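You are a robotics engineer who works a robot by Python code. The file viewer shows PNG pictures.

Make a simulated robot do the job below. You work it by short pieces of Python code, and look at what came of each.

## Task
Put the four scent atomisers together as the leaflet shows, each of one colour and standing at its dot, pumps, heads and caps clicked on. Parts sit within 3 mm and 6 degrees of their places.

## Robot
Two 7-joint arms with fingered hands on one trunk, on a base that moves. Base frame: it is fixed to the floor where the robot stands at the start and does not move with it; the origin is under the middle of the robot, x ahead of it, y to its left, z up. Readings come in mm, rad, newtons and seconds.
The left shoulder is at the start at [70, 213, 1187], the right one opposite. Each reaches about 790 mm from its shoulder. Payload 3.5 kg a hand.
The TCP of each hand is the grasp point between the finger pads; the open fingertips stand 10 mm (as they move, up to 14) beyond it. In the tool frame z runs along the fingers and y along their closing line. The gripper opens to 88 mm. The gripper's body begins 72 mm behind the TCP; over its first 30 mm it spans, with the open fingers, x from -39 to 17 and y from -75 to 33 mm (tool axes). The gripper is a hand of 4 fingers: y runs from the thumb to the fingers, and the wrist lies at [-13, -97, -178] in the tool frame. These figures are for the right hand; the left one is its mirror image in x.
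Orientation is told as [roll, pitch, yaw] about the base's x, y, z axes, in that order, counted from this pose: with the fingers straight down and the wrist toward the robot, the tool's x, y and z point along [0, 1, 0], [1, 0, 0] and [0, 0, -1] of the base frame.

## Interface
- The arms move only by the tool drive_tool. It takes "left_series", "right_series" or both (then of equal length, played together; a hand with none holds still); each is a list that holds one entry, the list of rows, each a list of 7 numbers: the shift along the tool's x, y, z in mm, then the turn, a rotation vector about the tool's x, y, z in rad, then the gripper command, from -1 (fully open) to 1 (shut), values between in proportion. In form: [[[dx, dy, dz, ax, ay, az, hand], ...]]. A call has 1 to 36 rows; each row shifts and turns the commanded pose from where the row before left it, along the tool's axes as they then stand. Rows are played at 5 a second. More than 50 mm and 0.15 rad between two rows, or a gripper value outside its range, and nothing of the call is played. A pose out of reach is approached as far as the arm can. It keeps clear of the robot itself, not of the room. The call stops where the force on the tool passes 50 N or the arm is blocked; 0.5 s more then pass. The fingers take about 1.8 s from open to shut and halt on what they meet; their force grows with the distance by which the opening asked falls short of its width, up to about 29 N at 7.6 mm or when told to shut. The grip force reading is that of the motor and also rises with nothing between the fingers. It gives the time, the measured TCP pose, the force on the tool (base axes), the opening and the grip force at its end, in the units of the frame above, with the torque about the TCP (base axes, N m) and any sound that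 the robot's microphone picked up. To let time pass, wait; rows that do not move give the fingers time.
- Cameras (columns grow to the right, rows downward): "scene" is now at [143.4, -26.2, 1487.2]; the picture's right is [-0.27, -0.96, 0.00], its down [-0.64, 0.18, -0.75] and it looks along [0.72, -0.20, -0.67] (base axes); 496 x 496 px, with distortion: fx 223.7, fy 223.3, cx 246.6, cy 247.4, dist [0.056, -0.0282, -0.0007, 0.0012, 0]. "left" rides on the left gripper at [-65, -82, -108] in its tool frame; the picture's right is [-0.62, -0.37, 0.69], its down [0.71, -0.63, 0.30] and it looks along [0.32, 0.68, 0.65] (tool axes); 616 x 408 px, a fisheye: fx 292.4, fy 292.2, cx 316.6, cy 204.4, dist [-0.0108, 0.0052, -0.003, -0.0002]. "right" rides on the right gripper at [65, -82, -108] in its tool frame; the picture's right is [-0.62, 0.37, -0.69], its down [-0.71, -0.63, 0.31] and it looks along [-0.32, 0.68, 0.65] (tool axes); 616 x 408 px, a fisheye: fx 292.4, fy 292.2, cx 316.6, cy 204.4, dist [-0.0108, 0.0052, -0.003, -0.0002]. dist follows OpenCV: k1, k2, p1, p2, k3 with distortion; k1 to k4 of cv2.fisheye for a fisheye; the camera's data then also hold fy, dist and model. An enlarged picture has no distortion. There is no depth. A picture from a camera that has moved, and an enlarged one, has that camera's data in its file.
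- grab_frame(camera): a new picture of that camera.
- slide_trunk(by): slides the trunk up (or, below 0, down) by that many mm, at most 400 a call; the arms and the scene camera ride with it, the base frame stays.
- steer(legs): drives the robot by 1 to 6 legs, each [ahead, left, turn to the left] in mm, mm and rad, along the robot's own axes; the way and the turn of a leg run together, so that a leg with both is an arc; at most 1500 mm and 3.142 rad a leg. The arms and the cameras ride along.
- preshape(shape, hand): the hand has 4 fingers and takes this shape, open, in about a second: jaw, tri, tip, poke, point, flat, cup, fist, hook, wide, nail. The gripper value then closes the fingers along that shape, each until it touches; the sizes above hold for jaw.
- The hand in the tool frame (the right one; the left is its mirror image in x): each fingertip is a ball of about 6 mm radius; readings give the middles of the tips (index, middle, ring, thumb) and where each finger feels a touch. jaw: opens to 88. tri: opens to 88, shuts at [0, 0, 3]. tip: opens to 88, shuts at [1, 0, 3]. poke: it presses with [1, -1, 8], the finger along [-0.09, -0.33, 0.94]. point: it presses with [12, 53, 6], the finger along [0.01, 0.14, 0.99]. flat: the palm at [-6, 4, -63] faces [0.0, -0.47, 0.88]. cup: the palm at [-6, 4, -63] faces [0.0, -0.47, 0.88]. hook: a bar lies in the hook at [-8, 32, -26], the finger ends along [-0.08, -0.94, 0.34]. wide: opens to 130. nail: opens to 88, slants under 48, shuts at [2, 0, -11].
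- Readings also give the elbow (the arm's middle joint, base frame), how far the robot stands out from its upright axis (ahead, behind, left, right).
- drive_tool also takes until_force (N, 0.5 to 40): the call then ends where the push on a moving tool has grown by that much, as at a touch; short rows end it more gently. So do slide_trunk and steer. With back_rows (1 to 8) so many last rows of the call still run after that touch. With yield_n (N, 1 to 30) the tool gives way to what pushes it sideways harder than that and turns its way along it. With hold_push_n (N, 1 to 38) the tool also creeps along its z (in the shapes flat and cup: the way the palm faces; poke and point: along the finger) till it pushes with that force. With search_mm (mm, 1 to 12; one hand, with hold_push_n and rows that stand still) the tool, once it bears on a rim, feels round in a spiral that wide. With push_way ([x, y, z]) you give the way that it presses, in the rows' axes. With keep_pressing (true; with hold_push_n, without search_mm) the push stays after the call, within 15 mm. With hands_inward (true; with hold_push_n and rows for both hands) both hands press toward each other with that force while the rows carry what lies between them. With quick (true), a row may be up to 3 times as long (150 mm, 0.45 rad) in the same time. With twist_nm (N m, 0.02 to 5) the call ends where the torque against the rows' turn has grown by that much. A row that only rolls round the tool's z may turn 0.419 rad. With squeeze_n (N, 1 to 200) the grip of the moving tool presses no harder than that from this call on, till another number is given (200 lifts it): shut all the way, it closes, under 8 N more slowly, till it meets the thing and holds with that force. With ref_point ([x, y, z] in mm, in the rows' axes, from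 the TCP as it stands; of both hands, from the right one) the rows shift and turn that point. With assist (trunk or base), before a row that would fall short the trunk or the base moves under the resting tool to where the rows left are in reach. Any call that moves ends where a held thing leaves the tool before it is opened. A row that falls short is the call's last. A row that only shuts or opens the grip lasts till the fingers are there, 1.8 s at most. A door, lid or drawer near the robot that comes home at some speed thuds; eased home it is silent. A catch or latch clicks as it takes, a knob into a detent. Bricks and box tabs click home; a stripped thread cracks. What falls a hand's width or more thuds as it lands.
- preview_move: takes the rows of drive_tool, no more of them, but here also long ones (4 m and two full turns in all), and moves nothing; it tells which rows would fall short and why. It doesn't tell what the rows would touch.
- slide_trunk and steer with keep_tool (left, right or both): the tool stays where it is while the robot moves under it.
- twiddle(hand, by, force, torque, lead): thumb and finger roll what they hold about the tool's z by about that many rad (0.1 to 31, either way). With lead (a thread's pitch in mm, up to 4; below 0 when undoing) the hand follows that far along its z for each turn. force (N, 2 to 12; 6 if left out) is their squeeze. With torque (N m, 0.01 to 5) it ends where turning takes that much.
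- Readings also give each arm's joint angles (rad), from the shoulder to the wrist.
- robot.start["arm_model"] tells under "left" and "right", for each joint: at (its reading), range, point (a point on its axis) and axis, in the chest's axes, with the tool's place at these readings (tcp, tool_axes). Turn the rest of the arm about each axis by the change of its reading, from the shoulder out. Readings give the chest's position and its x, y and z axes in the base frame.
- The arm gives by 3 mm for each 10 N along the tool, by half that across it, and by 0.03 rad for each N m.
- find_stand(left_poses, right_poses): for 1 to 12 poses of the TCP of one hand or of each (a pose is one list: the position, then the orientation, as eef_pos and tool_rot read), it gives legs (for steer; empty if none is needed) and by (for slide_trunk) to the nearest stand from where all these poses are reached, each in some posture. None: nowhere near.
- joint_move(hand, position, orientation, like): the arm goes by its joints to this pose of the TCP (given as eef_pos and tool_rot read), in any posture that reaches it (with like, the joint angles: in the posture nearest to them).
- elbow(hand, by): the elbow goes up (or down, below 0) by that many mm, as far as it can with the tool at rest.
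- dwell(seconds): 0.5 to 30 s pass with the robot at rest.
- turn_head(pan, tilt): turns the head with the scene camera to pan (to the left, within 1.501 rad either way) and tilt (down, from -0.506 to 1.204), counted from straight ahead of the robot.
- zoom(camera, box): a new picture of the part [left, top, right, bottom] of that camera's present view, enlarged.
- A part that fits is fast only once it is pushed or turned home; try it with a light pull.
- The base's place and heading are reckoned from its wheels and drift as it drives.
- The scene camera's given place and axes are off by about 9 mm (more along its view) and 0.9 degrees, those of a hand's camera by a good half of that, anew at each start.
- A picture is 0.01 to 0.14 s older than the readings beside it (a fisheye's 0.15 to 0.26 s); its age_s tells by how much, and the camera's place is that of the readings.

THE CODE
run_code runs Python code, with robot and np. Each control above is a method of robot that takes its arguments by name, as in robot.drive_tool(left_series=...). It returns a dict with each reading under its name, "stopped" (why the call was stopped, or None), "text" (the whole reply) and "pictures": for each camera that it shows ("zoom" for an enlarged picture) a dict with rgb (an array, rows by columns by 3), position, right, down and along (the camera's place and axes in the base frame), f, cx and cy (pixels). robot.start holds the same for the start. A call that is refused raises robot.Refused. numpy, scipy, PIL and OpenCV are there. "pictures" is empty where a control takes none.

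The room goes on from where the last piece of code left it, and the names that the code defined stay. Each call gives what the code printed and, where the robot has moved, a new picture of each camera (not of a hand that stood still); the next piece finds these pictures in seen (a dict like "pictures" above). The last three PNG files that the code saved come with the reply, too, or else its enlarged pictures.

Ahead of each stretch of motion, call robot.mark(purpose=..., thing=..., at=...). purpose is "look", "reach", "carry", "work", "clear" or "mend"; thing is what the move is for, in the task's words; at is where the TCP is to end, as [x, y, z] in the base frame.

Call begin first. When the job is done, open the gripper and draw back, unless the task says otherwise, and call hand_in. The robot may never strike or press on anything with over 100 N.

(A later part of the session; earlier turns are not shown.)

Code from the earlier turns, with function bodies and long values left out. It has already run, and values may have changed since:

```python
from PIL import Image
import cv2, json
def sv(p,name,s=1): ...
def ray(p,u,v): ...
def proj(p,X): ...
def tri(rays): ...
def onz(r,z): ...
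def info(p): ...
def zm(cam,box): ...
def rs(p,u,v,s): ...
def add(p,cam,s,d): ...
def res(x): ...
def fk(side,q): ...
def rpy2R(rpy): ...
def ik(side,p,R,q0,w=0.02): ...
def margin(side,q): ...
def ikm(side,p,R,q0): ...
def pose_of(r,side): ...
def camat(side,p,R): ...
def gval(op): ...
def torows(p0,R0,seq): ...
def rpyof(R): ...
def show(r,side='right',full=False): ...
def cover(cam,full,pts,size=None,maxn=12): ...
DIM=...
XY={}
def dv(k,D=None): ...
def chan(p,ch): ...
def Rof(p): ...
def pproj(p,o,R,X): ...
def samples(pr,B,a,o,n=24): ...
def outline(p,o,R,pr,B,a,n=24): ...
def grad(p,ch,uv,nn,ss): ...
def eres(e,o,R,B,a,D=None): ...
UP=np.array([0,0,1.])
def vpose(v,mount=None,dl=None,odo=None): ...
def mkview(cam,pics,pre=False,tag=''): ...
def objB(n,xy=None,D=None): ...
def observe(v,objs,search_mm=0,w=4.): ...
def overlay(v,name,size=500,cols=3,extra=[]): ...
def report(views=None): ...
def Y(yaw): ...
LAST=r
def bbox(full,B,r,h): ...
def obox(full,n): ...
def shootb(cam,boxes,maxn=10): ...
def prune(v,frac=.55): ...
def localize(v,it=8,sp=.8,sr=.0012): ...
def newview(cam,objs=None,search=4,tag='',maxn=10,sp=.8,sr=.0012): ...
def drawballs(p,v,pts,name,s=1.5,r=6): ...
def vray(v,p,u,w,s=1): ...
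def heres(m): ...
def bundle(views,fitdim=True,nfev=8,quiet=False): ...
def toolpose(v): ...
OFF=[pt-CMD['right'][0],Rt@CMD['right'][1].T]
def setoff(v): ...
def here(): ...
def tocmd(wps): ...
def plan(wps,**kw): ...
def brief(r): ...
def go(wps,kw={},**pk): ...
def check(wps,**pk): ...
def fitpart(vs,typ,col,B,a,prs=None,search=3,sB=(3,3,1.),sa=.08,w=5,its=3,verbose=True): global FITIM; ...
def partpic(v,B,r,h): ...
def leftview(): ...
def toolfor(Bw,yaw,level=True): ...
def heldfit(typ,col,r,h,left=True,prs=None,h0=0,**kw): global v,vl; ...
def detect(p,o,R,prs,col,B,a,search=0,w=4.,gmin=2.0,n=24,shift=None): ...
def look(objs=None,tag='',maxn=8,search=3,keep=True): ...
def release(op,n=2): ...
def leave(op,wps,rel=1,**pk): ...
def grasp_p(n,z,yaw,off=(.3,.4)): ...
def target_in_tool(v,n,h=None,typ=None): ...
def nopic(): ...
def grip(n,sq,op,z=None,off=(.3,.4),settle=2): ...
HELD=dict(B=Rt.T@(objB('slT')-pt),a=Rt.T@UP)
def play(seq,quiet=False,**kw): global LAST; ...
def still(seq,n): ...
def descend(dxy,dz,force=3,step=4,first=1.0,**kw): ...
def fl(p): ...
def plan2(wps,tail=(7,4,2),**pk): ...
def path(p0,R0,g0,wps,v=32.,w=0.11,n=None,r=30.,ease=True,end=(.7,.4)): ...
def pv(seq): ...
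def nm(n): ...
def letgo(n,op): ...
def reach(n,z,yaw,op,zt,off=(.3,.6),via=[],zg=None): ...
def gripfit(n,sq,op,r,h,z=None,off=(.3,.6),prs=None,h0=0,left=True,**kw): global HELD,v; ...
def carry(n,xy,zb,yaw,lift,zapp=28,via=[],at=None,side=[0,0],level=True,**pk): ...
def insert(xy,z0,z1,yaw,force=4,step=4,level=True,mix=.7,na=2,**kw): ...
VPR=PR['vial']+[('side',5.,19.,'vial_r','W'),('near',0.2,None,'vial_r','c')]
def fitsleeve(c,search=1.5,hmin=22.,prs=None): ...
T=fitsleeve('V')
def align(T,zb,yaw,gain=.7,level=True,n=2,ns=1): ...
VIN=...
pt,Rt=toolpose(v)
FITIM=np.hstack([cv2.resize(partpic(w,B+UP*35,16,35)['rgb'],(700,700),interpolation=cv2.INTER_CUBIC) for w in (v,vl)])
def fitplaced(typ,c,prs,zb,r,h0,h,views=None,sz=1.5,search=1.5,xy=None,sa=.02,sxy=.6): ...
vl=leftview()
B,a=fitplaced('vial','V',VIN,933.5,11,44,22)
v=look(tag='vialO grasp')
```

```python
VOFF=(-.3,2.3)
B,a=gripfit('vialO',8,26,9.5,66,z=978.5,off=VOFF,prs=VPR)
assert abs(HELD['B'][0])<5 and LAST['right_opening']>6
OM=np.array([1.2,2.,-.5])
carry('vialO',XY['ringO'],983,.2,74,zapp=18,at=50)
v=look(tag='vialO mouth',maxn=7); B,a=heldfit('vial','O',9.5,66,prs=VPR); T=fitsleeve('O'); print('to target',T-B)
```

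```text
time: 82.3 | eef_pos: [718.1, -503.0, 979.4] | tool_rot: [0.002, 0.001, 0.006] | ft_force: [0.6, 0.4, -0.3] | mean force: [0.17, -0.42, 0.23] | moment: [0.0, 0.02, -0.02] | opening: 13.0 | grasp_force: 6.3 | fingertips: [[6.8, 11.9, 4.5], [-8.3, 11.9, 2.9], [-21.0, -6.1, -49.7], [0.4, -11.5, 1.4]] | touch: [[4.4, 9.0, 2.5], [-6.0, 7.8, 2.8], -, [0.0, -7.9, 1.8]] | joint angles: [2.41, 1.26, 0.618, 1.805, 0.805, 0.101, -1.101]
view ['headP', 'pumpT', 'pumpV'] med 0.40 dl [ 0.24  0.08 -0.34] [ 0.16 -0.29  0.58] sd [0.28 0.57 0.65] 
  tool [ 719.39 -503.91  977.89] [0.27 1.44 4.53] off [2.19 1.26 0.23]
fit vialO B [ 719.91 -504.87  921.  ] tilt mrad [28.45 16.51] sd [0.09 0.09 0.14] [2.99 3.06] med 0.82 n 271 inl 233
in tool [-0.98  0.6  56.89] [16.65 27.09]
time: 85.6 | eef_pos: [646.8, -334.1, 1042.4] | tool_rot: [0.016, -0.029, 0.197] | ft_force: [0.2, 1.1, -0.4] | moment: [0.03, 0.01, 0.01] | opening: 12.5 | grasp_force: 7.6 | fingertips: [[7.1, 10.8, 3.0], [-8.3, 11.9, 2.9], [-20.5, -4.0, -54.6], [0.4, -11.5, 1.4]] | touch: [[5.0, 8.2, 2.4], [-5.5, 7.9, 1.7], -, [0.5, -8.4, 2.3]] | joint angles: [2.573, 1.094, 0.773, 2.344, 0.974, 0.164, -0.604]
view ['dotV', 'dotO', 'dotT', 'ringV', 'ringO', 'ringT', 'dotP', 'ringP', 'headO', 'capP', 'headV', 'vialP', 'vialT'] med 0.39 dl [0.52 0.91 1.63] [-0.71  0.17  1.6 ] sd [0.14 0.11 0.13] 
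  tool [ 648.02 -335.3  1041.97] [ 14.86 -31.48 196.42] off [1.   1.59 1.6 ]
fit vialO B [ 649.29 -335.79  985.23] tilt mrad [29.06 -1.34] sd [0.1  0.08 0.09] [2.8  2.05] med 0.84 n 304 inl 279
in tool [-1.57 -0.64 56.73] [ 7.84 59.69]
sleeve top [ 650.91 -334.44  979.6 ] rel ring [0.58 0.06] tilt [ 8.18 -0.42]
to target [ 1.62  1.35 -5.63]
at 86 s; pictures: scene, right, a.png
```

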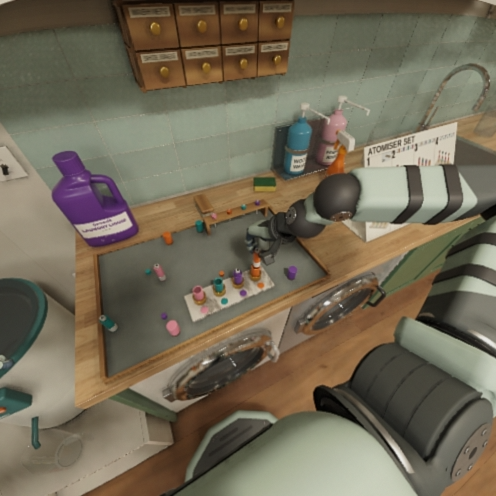

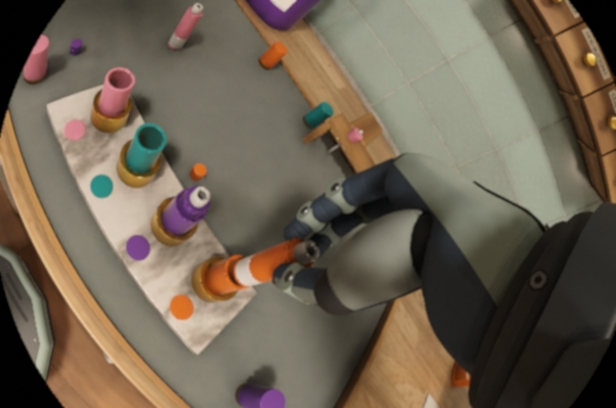

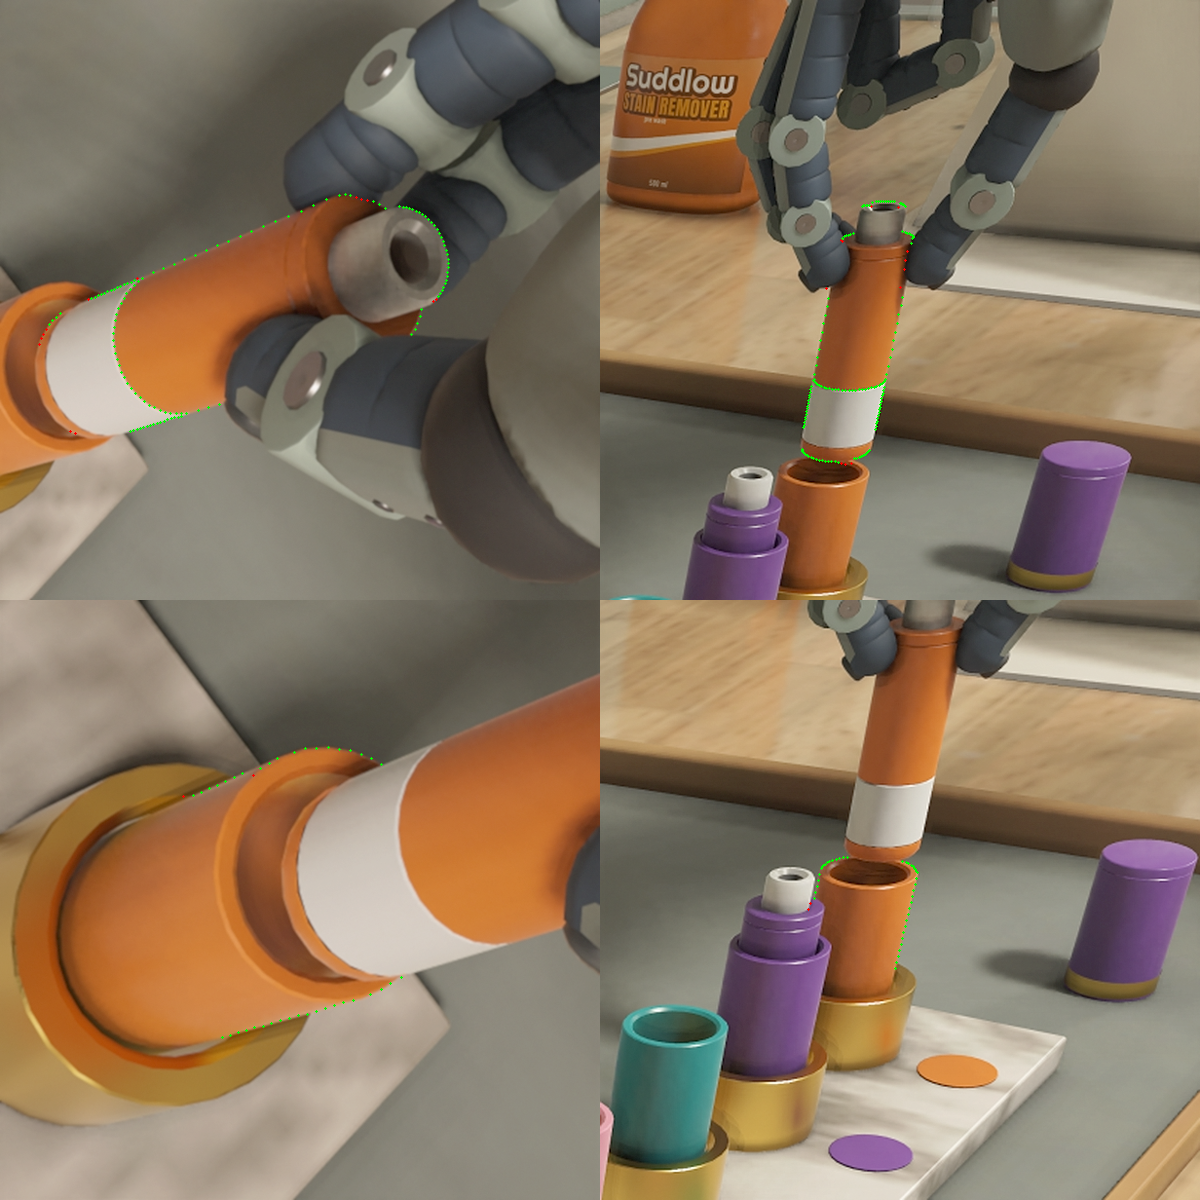

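```python
align(T,983,.2,gain=.75)
v=look(tag='vialO mouth2',maxn=6,keep=False); B,a=heldfit('vial','O',9.5,66,prs=VPR); e=(T-B); print('to target',e)
if np.hypot(*e[:2])<1.3:
    r=descend(e[:2]*.5+[-.3,0],B[2]-933+3,force=4,step=5,first=1)
    v=look(tag='vialO in',maxn=6); pt,Rt=toolpose(v); print('base by hand',pt+Rt@HELD['B'])
nopic()
```

```text
time: 86.4 | eef_pos: [646.7, -334.2, 1039.5] | tool_rot: [0.007, -0.052, 0.198] | ft_force: [0.1, -0.3, 0.4] | moment: [-0.03, -0.03, 0.0] | opening: 12.5 | grasp_force: 8.1 | fingertips: [[7.1, 10.8, 3.0], [-8.3, 11.9, 2.9], [-20.5, -4.0, -54.6], [0.4, -11.5, 1.4]] | touch: [[4.8, 8.1, 2.7], [-5.3, 8.1, 1.7], -, [-0.4, -8.6, 2.3]] | joint angles: [2.567, 1.098, 0.768, 2.367, 0.967, 0.206, -0.599]
view ['dotV', 'dotO', 'dotT', 'ringV', 'ringO', 'ringT', 'dotP', 'ringP', 'headO', 'capP', 'headV', 'vialT'] med 0.41 dl [ 0.54 -1.34 -0.95] [-0.4   1.32  0.3 ] sd [0.22 0.11 0.14] 
  tool [ 647.37 -334.27 1038.53] [  7.68 -52.12 195.74] off [0.78 1.54 0.46]
fit vialO B [ 649.68 -334.86  982.02] tilt mrad [7.64 1.9 ] sd [0.1  0.08 0.09] [2.8  1.98] med 1.11 n 316 inl 286
in tool [-1.47 -0.8  56.54] [ 8.04 59.96]
to target [ 1.23  0.42 -2.42]
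time: 89.2 | eef_pos: [647.5, -334.3, 989.4] | tool_rot: [0.007, -0.053, 0.198] | ft_force: [0.1, -0.7, 3.2] | moment: [-0.02, -0.01, -0.02] | opening: 13.9 | grasp_force: 8.0 | fingertips: [[6.6, 11.1, 2.2], [-7.7, 11.1, 1.5], [-20.5, -4.0, -54.6], [-0.7, -11.9, 1.8]] | touch: [[4.7, 9.1, 3.9], [-5.3, 7.6, 3.7], -, [-0.3, -7.8, 1.9]] | joint angles: [2.424, 1.108, 0.703, 2.367, 0.845, 0.37, -0.677]
view ['dotV', 'dotO', 'dotT', 'ringV', 'ringO', 'ringT'] med 0.54 dl [-1.26  0.87 -0.09] [ 1.02  0.26 -0.15] sd [0.41 0.38 0.23] 
  tool [ 647.67 -334.02  989.48] [  9.   -53.98 196.25] off [0.77 1.58 3.42]
base by hand [ 650.06 -334.52  932.97]
at 89 s; pictures: scene, right, a.png
```

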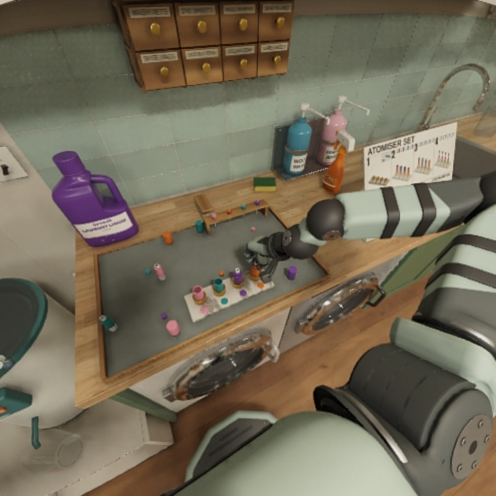

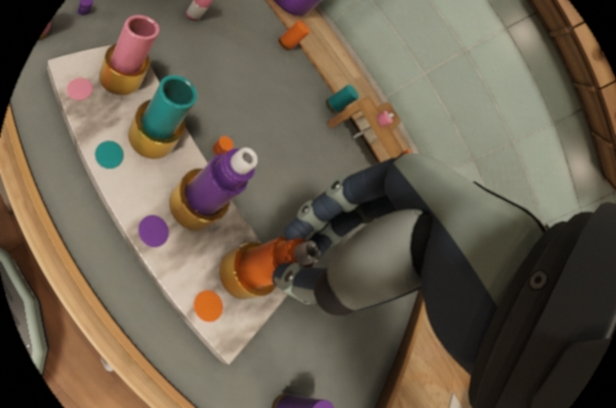

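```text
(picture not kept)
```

```python
letgo('vialO',28)
OM=np.array([.3,-1.2,-1.2])
reach('vialT',978.5,.5,34,1030,off=VOFF)
v=look(tag='vialT grasp'); print('in tool',target_in_tool(v,'vialT')); nopic()
```

```text
time: 95.0 | eef_pos: [679.9, 48.7, 981.1] | tool_rot: [-0.004, 0.004, 0.502] | ft_force: [-0.5, -0.3, 0.4] | moment: [-0.02, 0.01, -0.03] | opening: 31.8 | grasp_force: 0.0 | fingertips: [[8.5, 22.4, 4.5], [-7.6, 21.9, 3.3], [-20.8, -6.1, -47.3], [0.3, -23.0, 3.2]] | joint angles: [2.103, -0.195, 1.084, 1.607, 0.81, 0.133, -0.215]
view ['vialT', 'vialP', 'headT', 'capT'] med 0.54 dl [-0.69  0.84  1.27] [ 0.28 -0.15 -0.5 ] sd [0.16 0.12 0.18] 
  tool [679.91  48.06 981.88] [ -2.95   0.51 500.  ] off [-1.4   0.81  2.18]
in tool [-2.88  2.83  0.01]
at 95 s; pictures: scene, right, a.png
```

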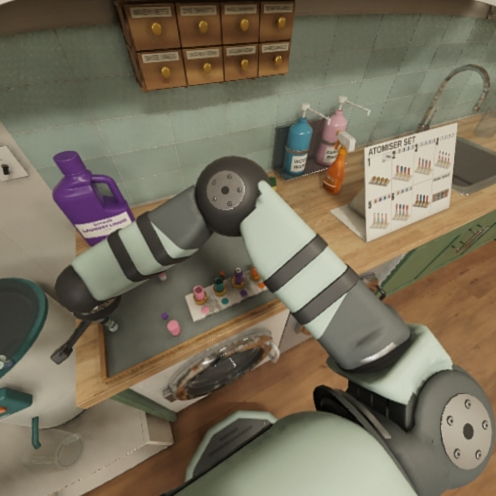

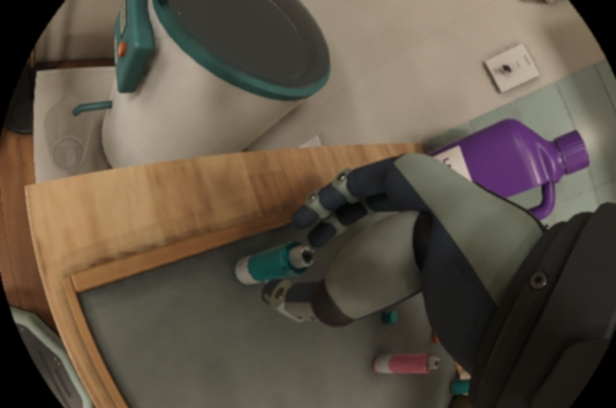

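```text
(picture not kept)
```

```python
OFF[0]=.6*OFF[0]+.4*np.array([0,-1.,1.])
B,a=gripfit('vialT',8,28,9.5,66,z=978.3,off=VOFF,prs=VPR)
assert abs(HELD['B'][0])<5 and LAST['right_opening']>6
Image.fromarray(FITIM).save('b.png')
OM=np.array([.4,-.5,OFF[0][2]])
carry('vialT',XY['ringT'],983,.25,78,zapp=20,at=50)
v=look(tag='vialT mouth',maxn=7); B,a=heldfit('vial','T',9.5,66,prs=VPR); T=fitsleeve('T'); print('to target',T-B)
```

```text
time: 97.2 | eef_pos: [679.9, 47.5, 977.8] | tool_rot: [-0.004, 0.004, 0.502] | ft_force: [1.4, -0.3, -0.7] | mean force: [0.14, -0.08, 0.17] | moment: [0.01, 0.01, 0.02] | opening: 12.5 | grasp_force: 8.2 | fingertips: [[7.4, 11.2, 2.1], [-7.9, 10.2, 3.3], [-21.7, -5.8, -52.3], [-0.2, -13.1, 2.4]] | touch: [[4.5, 8.1, 3.2], [-5.2, 6.8, 3.0], -, [1.0, -9.9, 2.5]] | joint angles: [2.098, -0.195, 1.079, 1.606, 0.805, 0.138, -0.216]
view ['vialP', 'headT', 'capT'] med 0.50 dl [-0.17 -0.52 -0.42] [0.11 0.26 0.39] sd [0.28 0.23 0.25] 
  tool [681.36  46.85 977.04] [ -2.76   1.   499.52] off [-1.09  0.88  0.45]
fit vialT B [682.1   47.19 921.16] tilt mrad [0.08 6.92] sd [0.09 0.06 0.11] [2.52 1.6 ] med 1.20 n 318 inl 278
in tool [ 0.1   0.88 55.87] [3.28 2.39]
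time: 101.1 | eef_pos: [651.5, -220.2, 1039.5] | tool_rot: [0.006, -0.002, 0.253] | ft_force: [-0.7, 0.1, -0.1] | moment: [-0.02, 0.02, 0.01] | opening: 12.5 | grasp_force: 7.9 | fingertips: [[7.4, 11.2, 2.1], [-7.9, 10.2, 3.3], [-20.3, -4.0, -55.1], [-0.2, -13.1, 2.4]] | touch: [[4.6, 8.3, 2.1], [-5.3, 6.9, 3.5], -, [-0.1, -9.7, 1.5]] | joint angles: [2.402, 0.646, 0.967, 2.314, 0.939, 0.197, -0.229]
view ['dotP', 'dotT', 'ringP', 'ringT', 'dotV', 'capP', 'ringV', 'headV', 'dotO', 'ringO', 'vialP', 'headT'] med 0.31 dl [ 0.7  -0.96  0.59] [ 0.01 -0.11  1.88] sd [0.13 0.18 0.09] 
  tool [ 652.23 -220.67 1039.18] [  6.36  -5.4  252.94] off [0.67 1.95 0.76]
fit vialT B [ 653.02 -219.62  983.15] tilt mrad [ 13.52 -12.5 ] sd [0.1  0.08 0.09] [2.76 2.05] med 0.82 n 286 inl 264
in tool [ 0.46  0.73 56.04] [-9.13 15.36]
sleeve top [ 652.64 -222.83  979.61] rel ring [-0.23 -0.24] tilt [-1.27  0.63]
to target [-0.38 -3.21 -3.55]
at 101 s; pictures: scene, right, b.png, a.png
```

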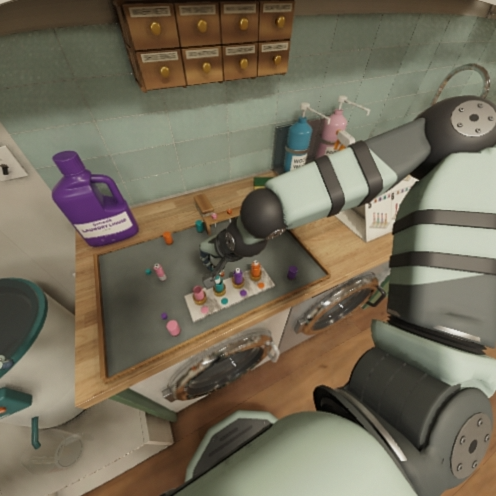

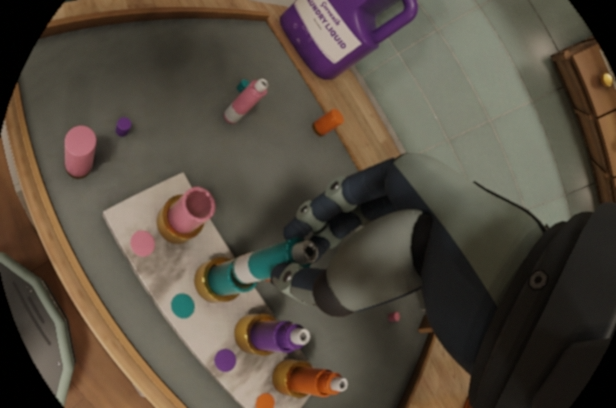

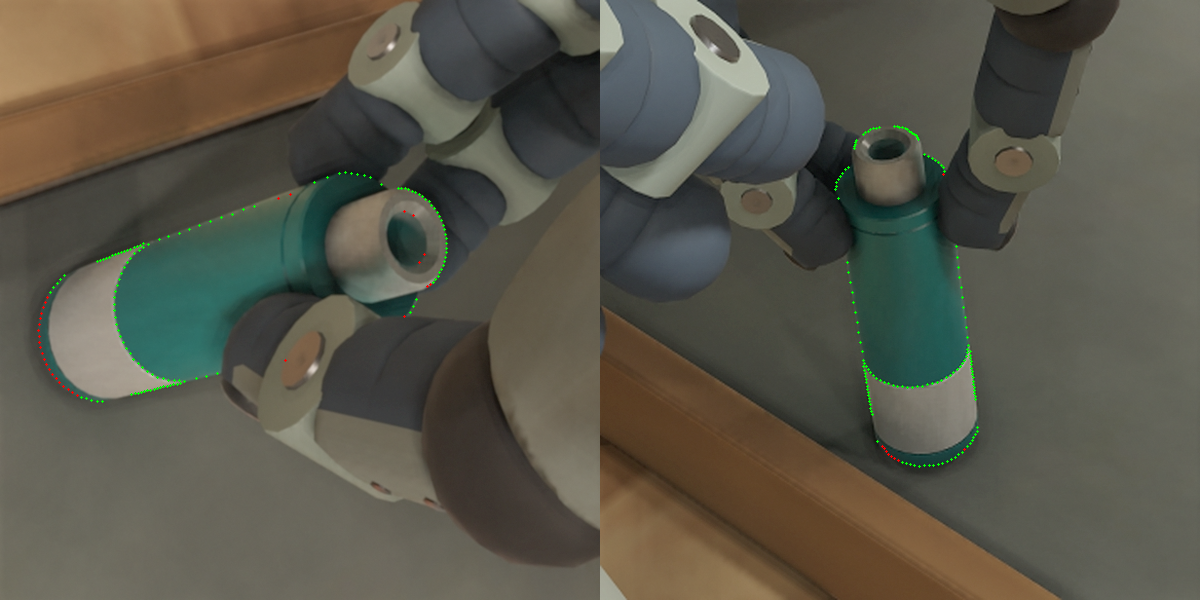

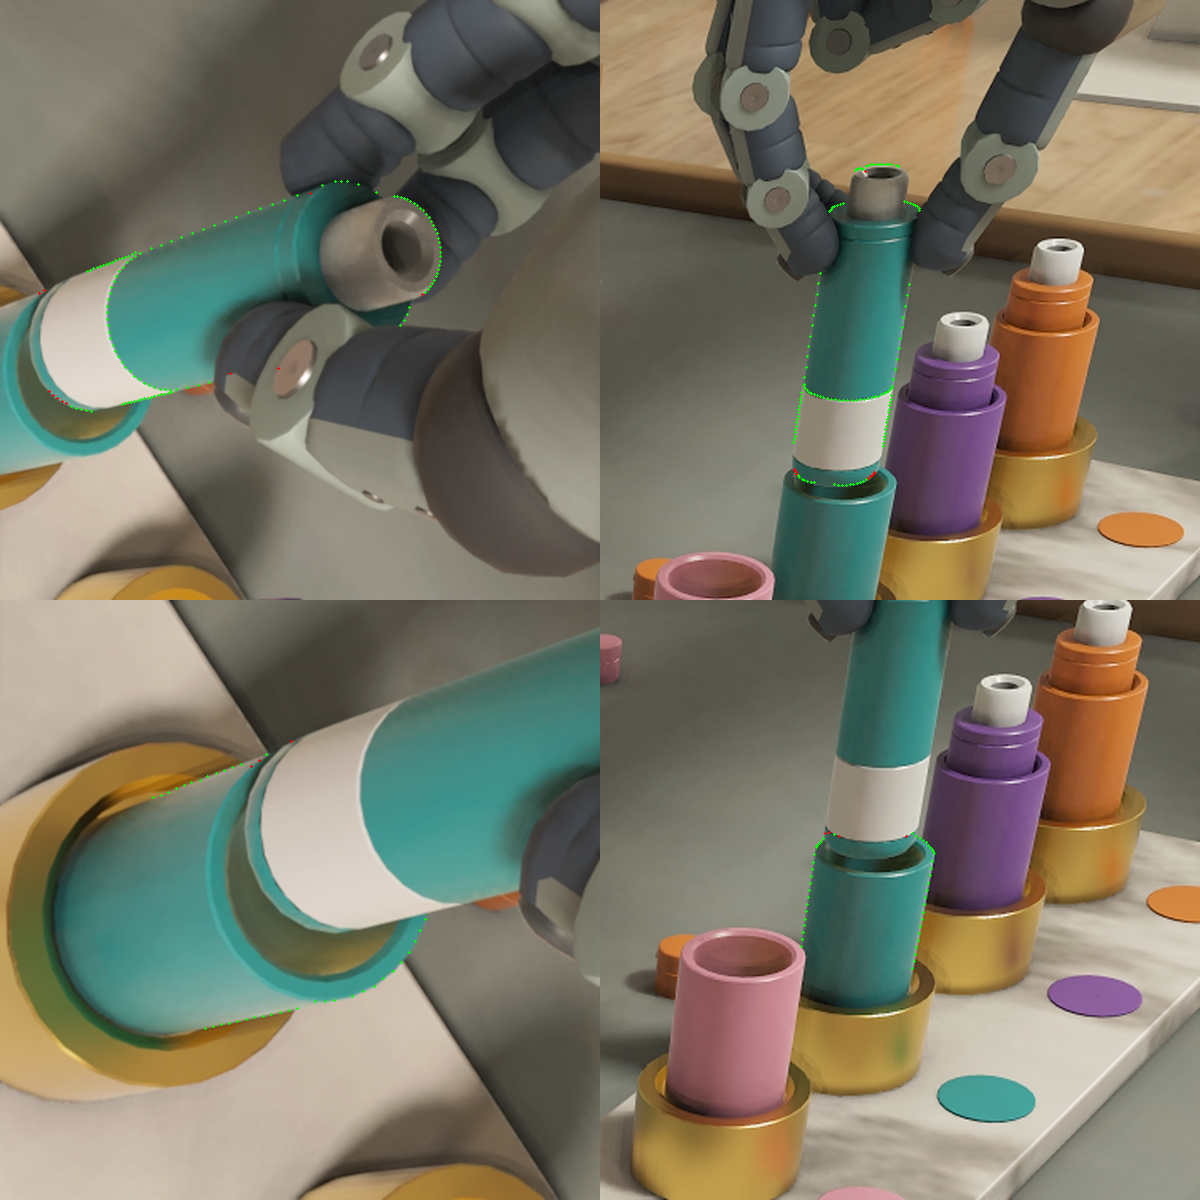

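```python
def vial_in(c,yaw,T,gain=.85,tol=1.3):
    global v,B,a
    for k in range(3):
        e=T-B
        if np.hypot(*e[:2])<tol and np.hypot(*a[:2])<.025: break
        align(T,982.5,yaw,gain=gain if k==0 else .6)
        v=look(tag='vial mouth2',maxn=6,keep=False); B,a=heldfit('vial',c,9.5,66,prs=VPR); print('to target',T-B)
    else: return False
    r=descend(e[:2]*.5+[-.3,0],B[2]-933+3,force=4,step=5,first=1)
    v=look(tag='vial in',maxn=6); pt,Rt=toolpose(v); b=pt+Rt@HELD['B']; print('base by hand',b); return b[2]<937
ok=vial_in('T',.25,T); print(ok); nopic()
```

```text
time: 102.2 | eef_pos: [650.6, -222.4, 1039.9] | tool_rot: [-0.011, -0.015, 0.252] | ft_force: [0.1, -0.6, 0.1] | moment: [-0.02, -0.02, 0.02] | opening: 12.5 | grasp_force: 8.1 | fingertips: [[7.4, 11.2, 2.1], [-7.9, 10.2, 3.3], [-20.3, -4.0, -55.1], [-0.2, -13.1, 2.4]] | touch: [[4.8, 8.4, 2.6], [-5.9, 7.2, 2.7], -, [0.9, -9.0, 2.0]] | joint angles: [2.407, 0.641, 0.963, 2.328, 0.948, 0.218, -0.222]
view ['dotP', 'dotT', 'ringP', 'ringT', 'dotV', 'capP', 'ringV', 'headV', 'dotO', 'ringO'] med 0.36 dl [ 0.01 -0.23 -0.67] [-0.76 -0.41 -0.34] sd [0.33 0.2  0.13] 
  tool [ 650.27 -222.11 1038.85] [ -7.37 -16.69 252.58] off [-0.21  2.53  1.08]
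fit vialT B [ 651.81 -221.72  982.82] tilt mrad [ 0.26 -0.47] sd [0.1  0.08 0.1 ] [2.82 2.04] med 0.87 n 282 inl 261
in tool [ 0.41  0.66 56.04] [-7.9  16.82]
to target [ 0.83 -1.12 -3.22]
time: 102.8 | eef_pos: [650.1, -222.1, 1037.7] | tool_rot: [-0.01, -0.016, 0.245] | ft_force: [0.3, 0.3, 0.7] | moment: [-0.02, -0.01, 0.03] | opening: 12.5 | grasp_force: 8.2 | fingertips: [[7.4, 11.2, 2.1], [-7.9, 10.2, 3.3], [-20.3, -4.0, -55.1], [-0.2, -13.1, 2.4]] | touch: [[5.0, 8.0, 3.5], [-4.7, 6.9, 3.5], -, [1.1, -9.4, 2.4]] | joint angles: [2.407, 0.635, 0.962, 2.33, 0.953, 0.22, -0.206]
view ['dotP', 'dotT', 'ringP', 'ringT', 'dotV', 'capP', 'ringV', 'headV', 'dotO', 'ringO'] med 0.33 dl [ 0.56  0.26 -1.73] [ 2.2  -1.53  3.13] sd [0.33 0.2  0.13] 
  tool [ 650.78 -222.16 1037.99] [ -9.14 -16.39 246.95] off [-0.19  3.12  0.55]
fit vialT B [ 652.3  -221.82  982.09] tilt mrad [-2.64  2.34] sd [0.1  0.08 0.09] [2.67 1.96] med 0.77 n 297 inl 266
in tool [ 0.47  0.64 55.92] [-6.23 14.4 ]
to target [ 0.34 -1.01 -2.48]
time: 106.0 | eef_pos: [650.8, -223.8, 992.2] | tool_rot: [-0.011, -0.016, 0.244] | ft_force: [-0.2, 0.3, 0.2] | moment: [0.01, -0.02, 0.01] | opening: 12.7 | grasp_force: 8.3 | fingertips: [[7.4, 11.2, 2.1], [-7.9, 10.2, 3.3], [-20.3, -4.0, -55.1], [1.3, -12.4, 2.4]] | touch: [[5.0, 7.6, 4.0], [-5.0, 6.9, 4.8], -, [1.2, -8.8, 1.6]] | joint angles: [2.269, 0.627, 0.913, 2.339, 0.908, 0.393, -0.234] | stopped in row 12 (right hand): the force on the tool changed by as much as was asked; the commanded pose now lies on the row's line, as far along as the tool got
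view ['dotP', 'dotT', 'ringP', 'ringT', 'dotV', 'capP', 'ringV', 'headV'] med 0.45 dl [ 0.02  0.52 -1.03] [ 0.63 -1.79 -0.26] sd [0.26 0.19 0.13] 
  tool [ 650.7  -224.6   990.35] [ -9.82 -18.98 243.86] off [-0.14  1.19 -1.85]
base by hand [ 652.37 -224.26  934.45]
True
at 106 s; pictures: scene, right, a.png
```

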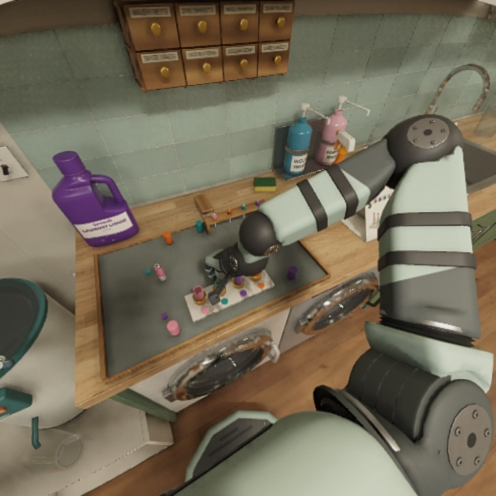

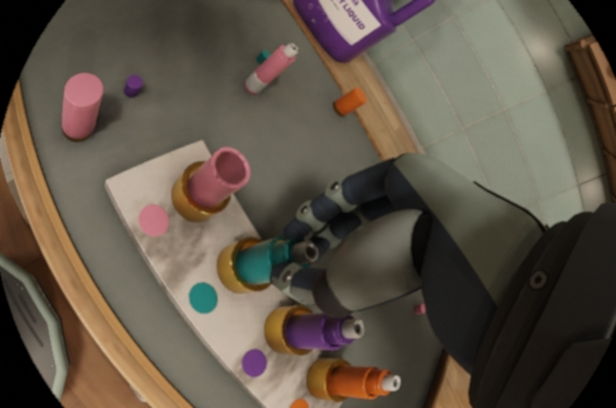

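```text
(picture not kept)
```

```python
letgo('vialT',28)
v=look(tag='free',maxn=5,keep=False)
OM=np.array([0.,0.,OFF[0][2]])
reach('vialP',978.5,.3,34,1028,off=VOFF)
v=look(tag='vialP grasp'); print('in tool',target_in_tool(v,'vialP')); nopic()
```

```text
view ['dotP', 'dotT', 'ringP', 'ringT', 'dotV', 'ringV'] med 0.44 dl [0.39 0.03 0.04] [-0.46 -0.3   0.39] sd [0.43 0.38 0.25] 
  tool [ 650.39 -225.39  989.87] [-10.36 -19.27 243.48] off [-0.45  0.4  -2.33]
time: 110.7 | eef_pos: [771.8, -92.2, 980.3] | tool_rot: [-0.002, 0.007, 0.304] | ft_force: [-0.3, -0.7, 0.2] | moment: [0.03, -0.01, 0.0] | opening: 34.3 | grasp_force: 0.0 | fingertips: [[6.9, 22.8, 3.0], [-8.1, 23.3, 3.1], [-21.3, -6.0, -46.1], [-1.0, -24.9, 1.8]] | joint angles: [2.051, 0.141, 0.977, 1.599, 0.78, 0.129, -0.393]
view ['headV', 'ringP', 'vialP', 'headT'] med 0.40 dl [-0.82 -0.15  1.09] [-1.19  1.33  0.54] sd [0.25 0.21 0.13] 
  tool [772.03 -92.34 981.94] [ -1.59   7.5  304.08] off [-0.95  2.18  1.11]
in tool [-2.68  2.55 -0.01]
at 111 s; pictures: scene, right, a.png
```

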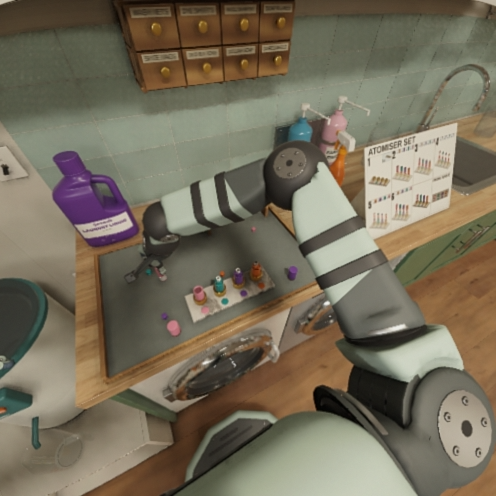

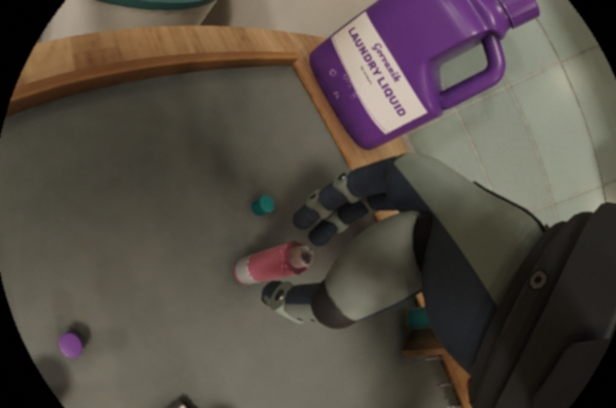

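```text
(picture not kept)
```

```python
HP={}
HP['T_r']=(v,partpic(v,objB('headT'),8,12)); 
OFF[0]=.7*OFF[0]+.3*np.array([0,1.,0.])
B,a=gripfit('vialP',8,28,9.5,66,z=978.8,off=VOFF,prs=VPR)
assert abs(HELD['B'][0])<5 and LAST['right_opening']>6
OM=np.array([.3,1.2,OFF[0][2]])
carry('vialP',XY['ringP'],983,.25,74,zapp=18,at=50)
v=look(tag='vialP mouth',maxn=7); B,a=heldfit('vial','P',9.5,66,prs=VPR); T=fitsleeve('P'); print('to target',T-B)
```

```text
time: 112.8 | eef_pos: [773.5, -93.4, 977.2] | tool_rot: [0.0, 0.008, 0.305] | ft_force: [-1.0, -0.6, -0.6] | mean force: [0.22, 0.11, 0.45] | moment: [-0.01, -0.01, -0.04] | opening: 11.3 | grasp_force: 7.9 | fingertips: [[6.8, 9.7, 3.7], [-7.2, 11.1, 2.3], [-20.9, -6.2, -49.4], [0.1, -13.2, 2.4]] | touch: [[4.1, 7.4, 2.9], [-4.9, 7.5, 2.4], -, [-0.7, -9.3, 1.7]] | joint angles: [2.044, 0.145, 0.97, 1.6, 0.773, 0.136, -0.396]
view ['headV', 'ringP', 'headT'] med 0.32 dl [-1.57 -0.25  0.07] [-0.15 -0.47 -1.24] sd [0.38 0.38 0.24] 
  tool [772.93 -93.65 976.01] [ -0.38   6.58 303.42] off [-0.72  2.71 -2.02]
fit vialP B [774.38 -94.96 920.95] tilt mrad [3.21 9.67] sd [0.11 0.07 0.11] [2.51 1.87] med 1.23 n 314 inl 300
in tool [-1.66  1.36 55.06] [ 7.89 -0.63]
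time: 115.5 | eef_pos: [650.3, -164.6, 1038.6] | tool_rot: [0.01, 0.005, 0.251] | ft_force: [-0.1, 0.5, 0.2] | moment: [-0.02, 0.0, 0.02] | opening: 11.8 | grasp_force: 7.8 | fingertips: [[7.1, 10.2, 2.3], [-7.2, 11.1, 2.3], [-20.6, -4.5, -55.2], [0.1, -13.2, 2.4]] | touch: [[4.3, 8.0, 3.8], [-5.3, 7.5, 3.8], -, [-1.2, -9.1, 1.7]] | joint angles: [2.337, 0.45, 1.07, 2.248, 0.99, 0.19, -0.065]
view ['dotP', 'capP', 'ringP', 'dotT', 'headV', 'ringT', 'dotV', 'ringV', 'headO', 'headT', 'capO'] med 0.37 dl [ 1.01 -1.12  0.1 ] [-1.09  0.35  0.23] sd [0.09 0.17 0.11] 
  tool [ 651.57 -166.32 1038.24] [  8.94   2.94 247.35] off [-0.75  0.7  -1.86]
fit vialP B [ 651.39 -166.65  982.61] tilt mrad [ 35.14 -18.37] sd [0.1  0.08 0.07] [2.67 2.26] med 0.69 n 277 inl 265
in tool [-0.78 -0.09 55.62] [-17.48  26.63]
sleeve top [ 654.12 -167.16  979.64] rel ring [-0.08 -0.47] tilt [ 0.47 -3.43]
to target [ 2.73 -0.5  -2.97]
at 116 s; pictures: scene, right, a.png
```

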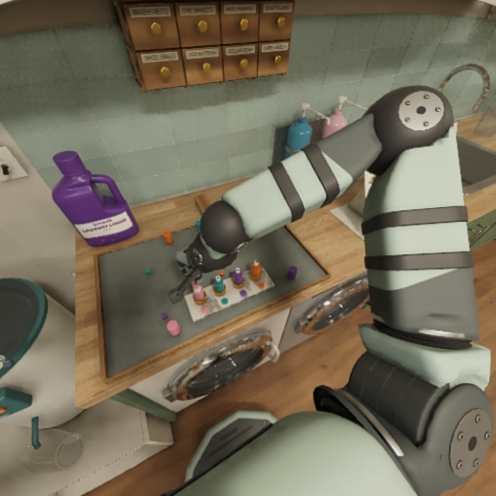

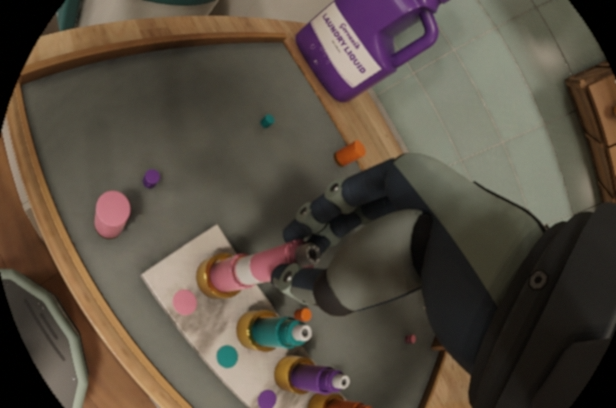

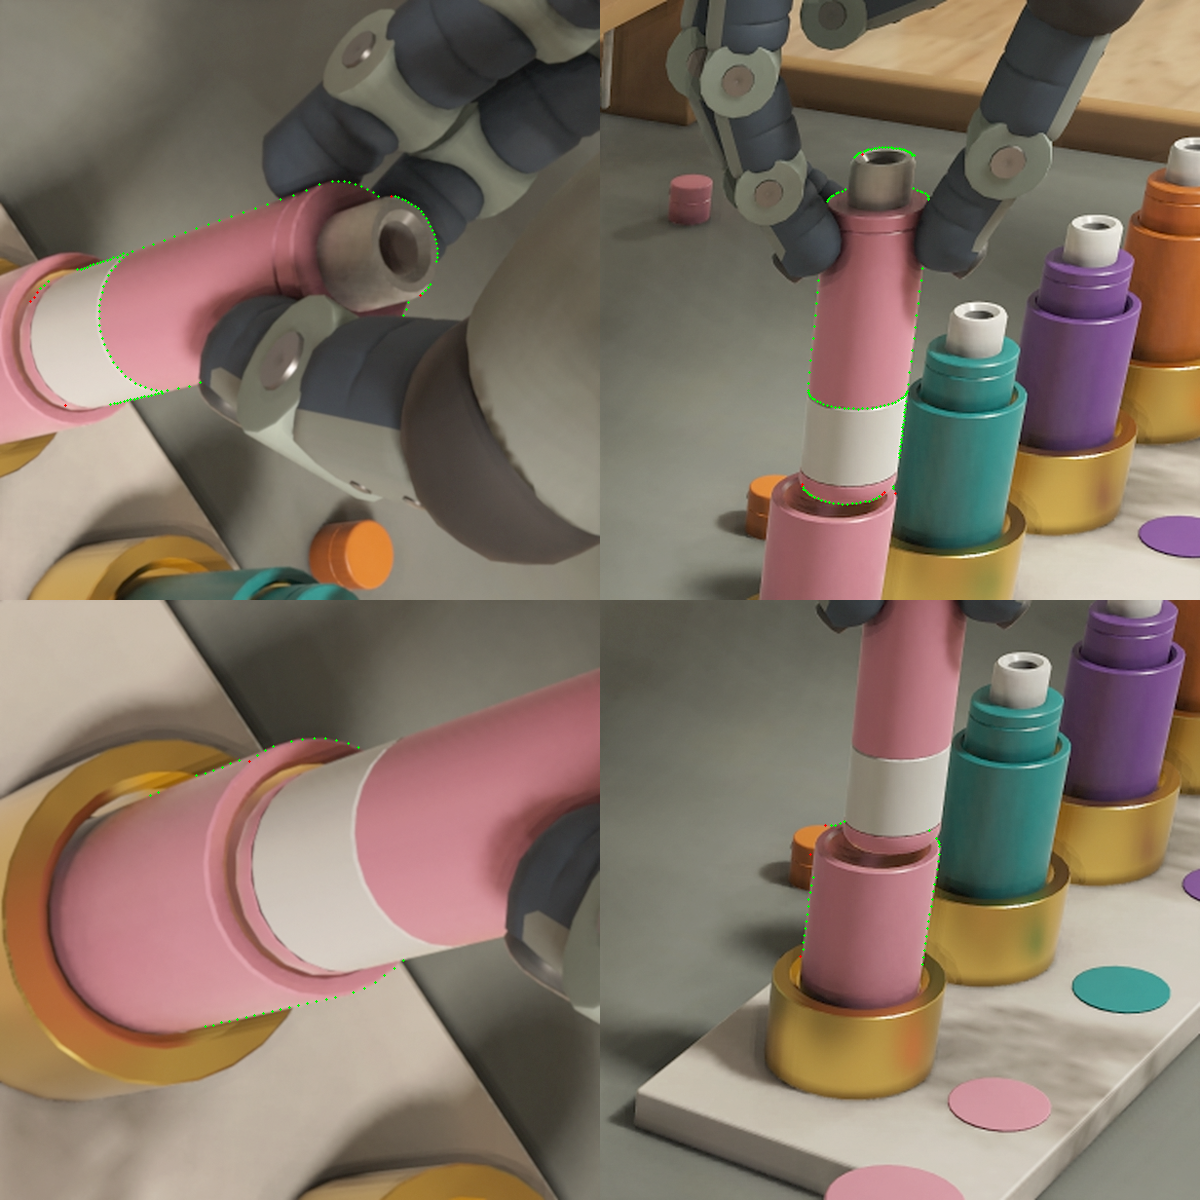

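```python
ok=vial_in('P',.25,T,gain=.75,tol=1.4); print(ok); nopic()
```

```text
time: 116.6 | eef_pos: [651.5, -164.1, 1039.0] | tool_rot: [-0.016, -0.033, 0.259] | ft_force: [-0.3, 0.2, -1.6] | moment: [-0.04, 0.0, 0.02] | opening: 11.8 | grasp_force: 8.4 | fingertips: [[7.1, 10.2, 2.3], [-7.2, 11.1, 2.3], [-20.6, -4.5, -55.2], [0.1, -13.2, 2.4]] | touch: [[4.2, 7.9, 3.5], [-4.8, 8.3, 3.2], -, [-1.2, -9.5, 1.9]] | joint angles: [2.344, 0.429, 1.066, 2.271, 1.0, 0.241, -0.044]
view ['dotP', 'capP', 'ringP', 'dotT', 'headV', 'ringT', 'dotV', 'ringV', 'headO', 'headT'] med 0.38 dl [-0.04 -0.4  -0.1 ] [-0.89 -1.09 -0.04] sd [0.13 0.18 0.13] 
  tool [ 651.38 -164.97 1037.16] [-15.94 -34.03 257.1 ] off [-1.03  1.4  -2.79]
fit vialP B [ 653.57 -166.16  981.6 ] tilt mrad [-7.39 -2.01] sd [0.1  0.08 0.09] [2.64 2.02] med 0.78 n 276 inl 244
in tool [-0.81 -0.08 55.61] [-16.    26.37]
to target [ 0.55 -1.   -1.96]
time: 119.6 | eef_pos: [652.2, -164.6, 991.1] | tool_rot: [-0.018, -0.033, 0.259] | ft_force: [-1.2, -0.6, 2.2] | moment: [-0.03, -0.04, -0.01] | opening: 11.8 | grasp_force: 8.1 | fingertips: [[7.1, 10.2, 2.3], [-7.2, 11.1, 2.3], [-20.6, -4.5, -55.2], [0.1, -13.2, 2.4]] | touch: [[3.7, 6.8, 2.6], [-5.3, 8.4, 4.2], -, [-1.2, -9.7, 2.6]] | joint angles: [2.232, 0.384, 0.993, 2.267, 0.953, 0.393, -0.042] | stopped in row 12 (right hand): the force on the tool changed by as much as was asked; the commanded pose now lies on the row's line, as far along as the tool got
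view ['dotP', 'capP', 'ringP', 'dotT', 'headV', 'ringT', 'ringV'] med 0.44 dl [ 0.58 -0.32 -1.49] [ 0.52 -1.25  0.21] sd [0.23 0.2  0.14] 
  tool [ 652.88 -164.15  990.46] [-16.98 -35.47 257.15] off [ 0.49  2.72 -0.64]
base by hand [ 655.16 -165.37  934.9 ]
True
at 120 s; pictures: scene, right, a.png
```

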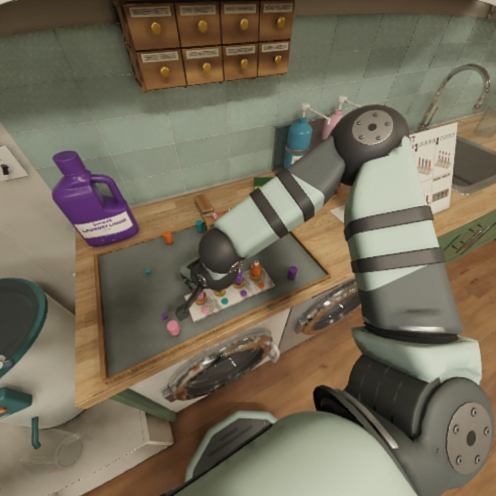

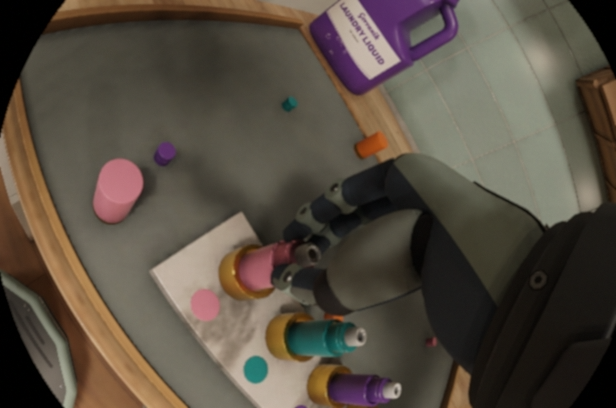

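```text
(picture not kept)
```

```python
letgo('vialP',28)
OM=np.array([1.5,1.2,-.5]); POFF=(-.3,2.4)
reach('pumpP',993,.15,32,1032,off=POFF)
v=look(tag='pumpP grasp'); print('in tool',target_in_tool(v,'pumpP'))
vl=leftview()
NECK={}
VIN=[('far','vial_h',None,'vial_r','c'),('side',50.,'vial_h','vial_r','c'),('far','neck_h',None,'neck_r','W')]
vs=newview('scene',search=2,maxn=5)
ims=[]
for c in 'PTVO':
    B,a=fitplaced('vial',c,VIN,933.,11,44,22,views=(vl,vs),sz=1.); NECK[c]=B+a*DIM['neck_h']; print(c,NECK[c],NECK[c][:2]-XY['ring'+c]); ims.append(cv2.resize(FITIM,(800,400)))
Image.fromarray(np.vstack([np.hstack(ims[:2]),np.hstack(ims[2:])])).save('b.png')
pl=partpic(vl,objB('pumpP')-[0,0,55],25,85); sv(pl,'a.png',1.5)
```

```text
time: 124.9 | eef_pos: [891.6, -309.9, 993.8] | tool_rot: [-0.006, 0.005, 0.149] | ft_force: [1.0, -0.4, 0.3] | moment: [0.0, 0.01, -0.01] | opening: 31.3 | grasp_force: 0.2 | fingertips: [[7.4, 22.7, 2.6], [-7.0, 22.2, 3.5], [-20.8, -5.5, -46.5], [-0.9, -22.0, 1.6]] | joint angles: [1.986, 0.417, 0.794, 1.143, 0.627, -0.178, -0.812]
view ['pumpP', 'pumpO', 'capT', 'pumpT', 'capO'] med 0.63 dl [-1.02  0.7  -0.16] [-0.97 -0.07  1.64] sd [0.23 0.13 0.16] 
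  tool [ 892.01 -309.89  994.16] [ -6.67   2.08 147.46] off [0.31 2.62 0.66]
in tool [-1.87  3.37  0.01]
fit vialP B [ 654.42 -166.83  932.76] tilt mrad [ 1.62 -1.65] sd [0.45 0.46 0.1 ] [8.12 8.11] med 0.40 n 160 inl 151
P [ 654.52 -166.94  997.36] [ 0.32 -0.25]
fit vialT B [ 652.61 -222.76  932.83] tilt mrad [ 0.6  -5.76] sd [0.46 0.48 0.11] [8.35 8.35] med 0.45 n 158 inl 149
T [ 652.65 -223.13  997.43] [-0.22 -0.53]
fit vialV B [ 651.53 -278.5   932.93] tilt mrad [ 2.95 -2.67] sd [0.46 0.49 0.12] [8.32 8.39] med 0.41 n 155 inl 149
V [ 651.72 -278.67  997.53] [ 0.15 -0.2 ]
fit vialO B [ 650.68 -334.29  932.74] tilt mrad [10.44  4.89] sd [0.46 0.49 0.12] [8.33 8.49] med 0.30 n 159 inl 154
O [ 651.36 -333.97  997.34] [1.03 0.53]
at 125 s; pictures: scene, right, b.png, a.png
```

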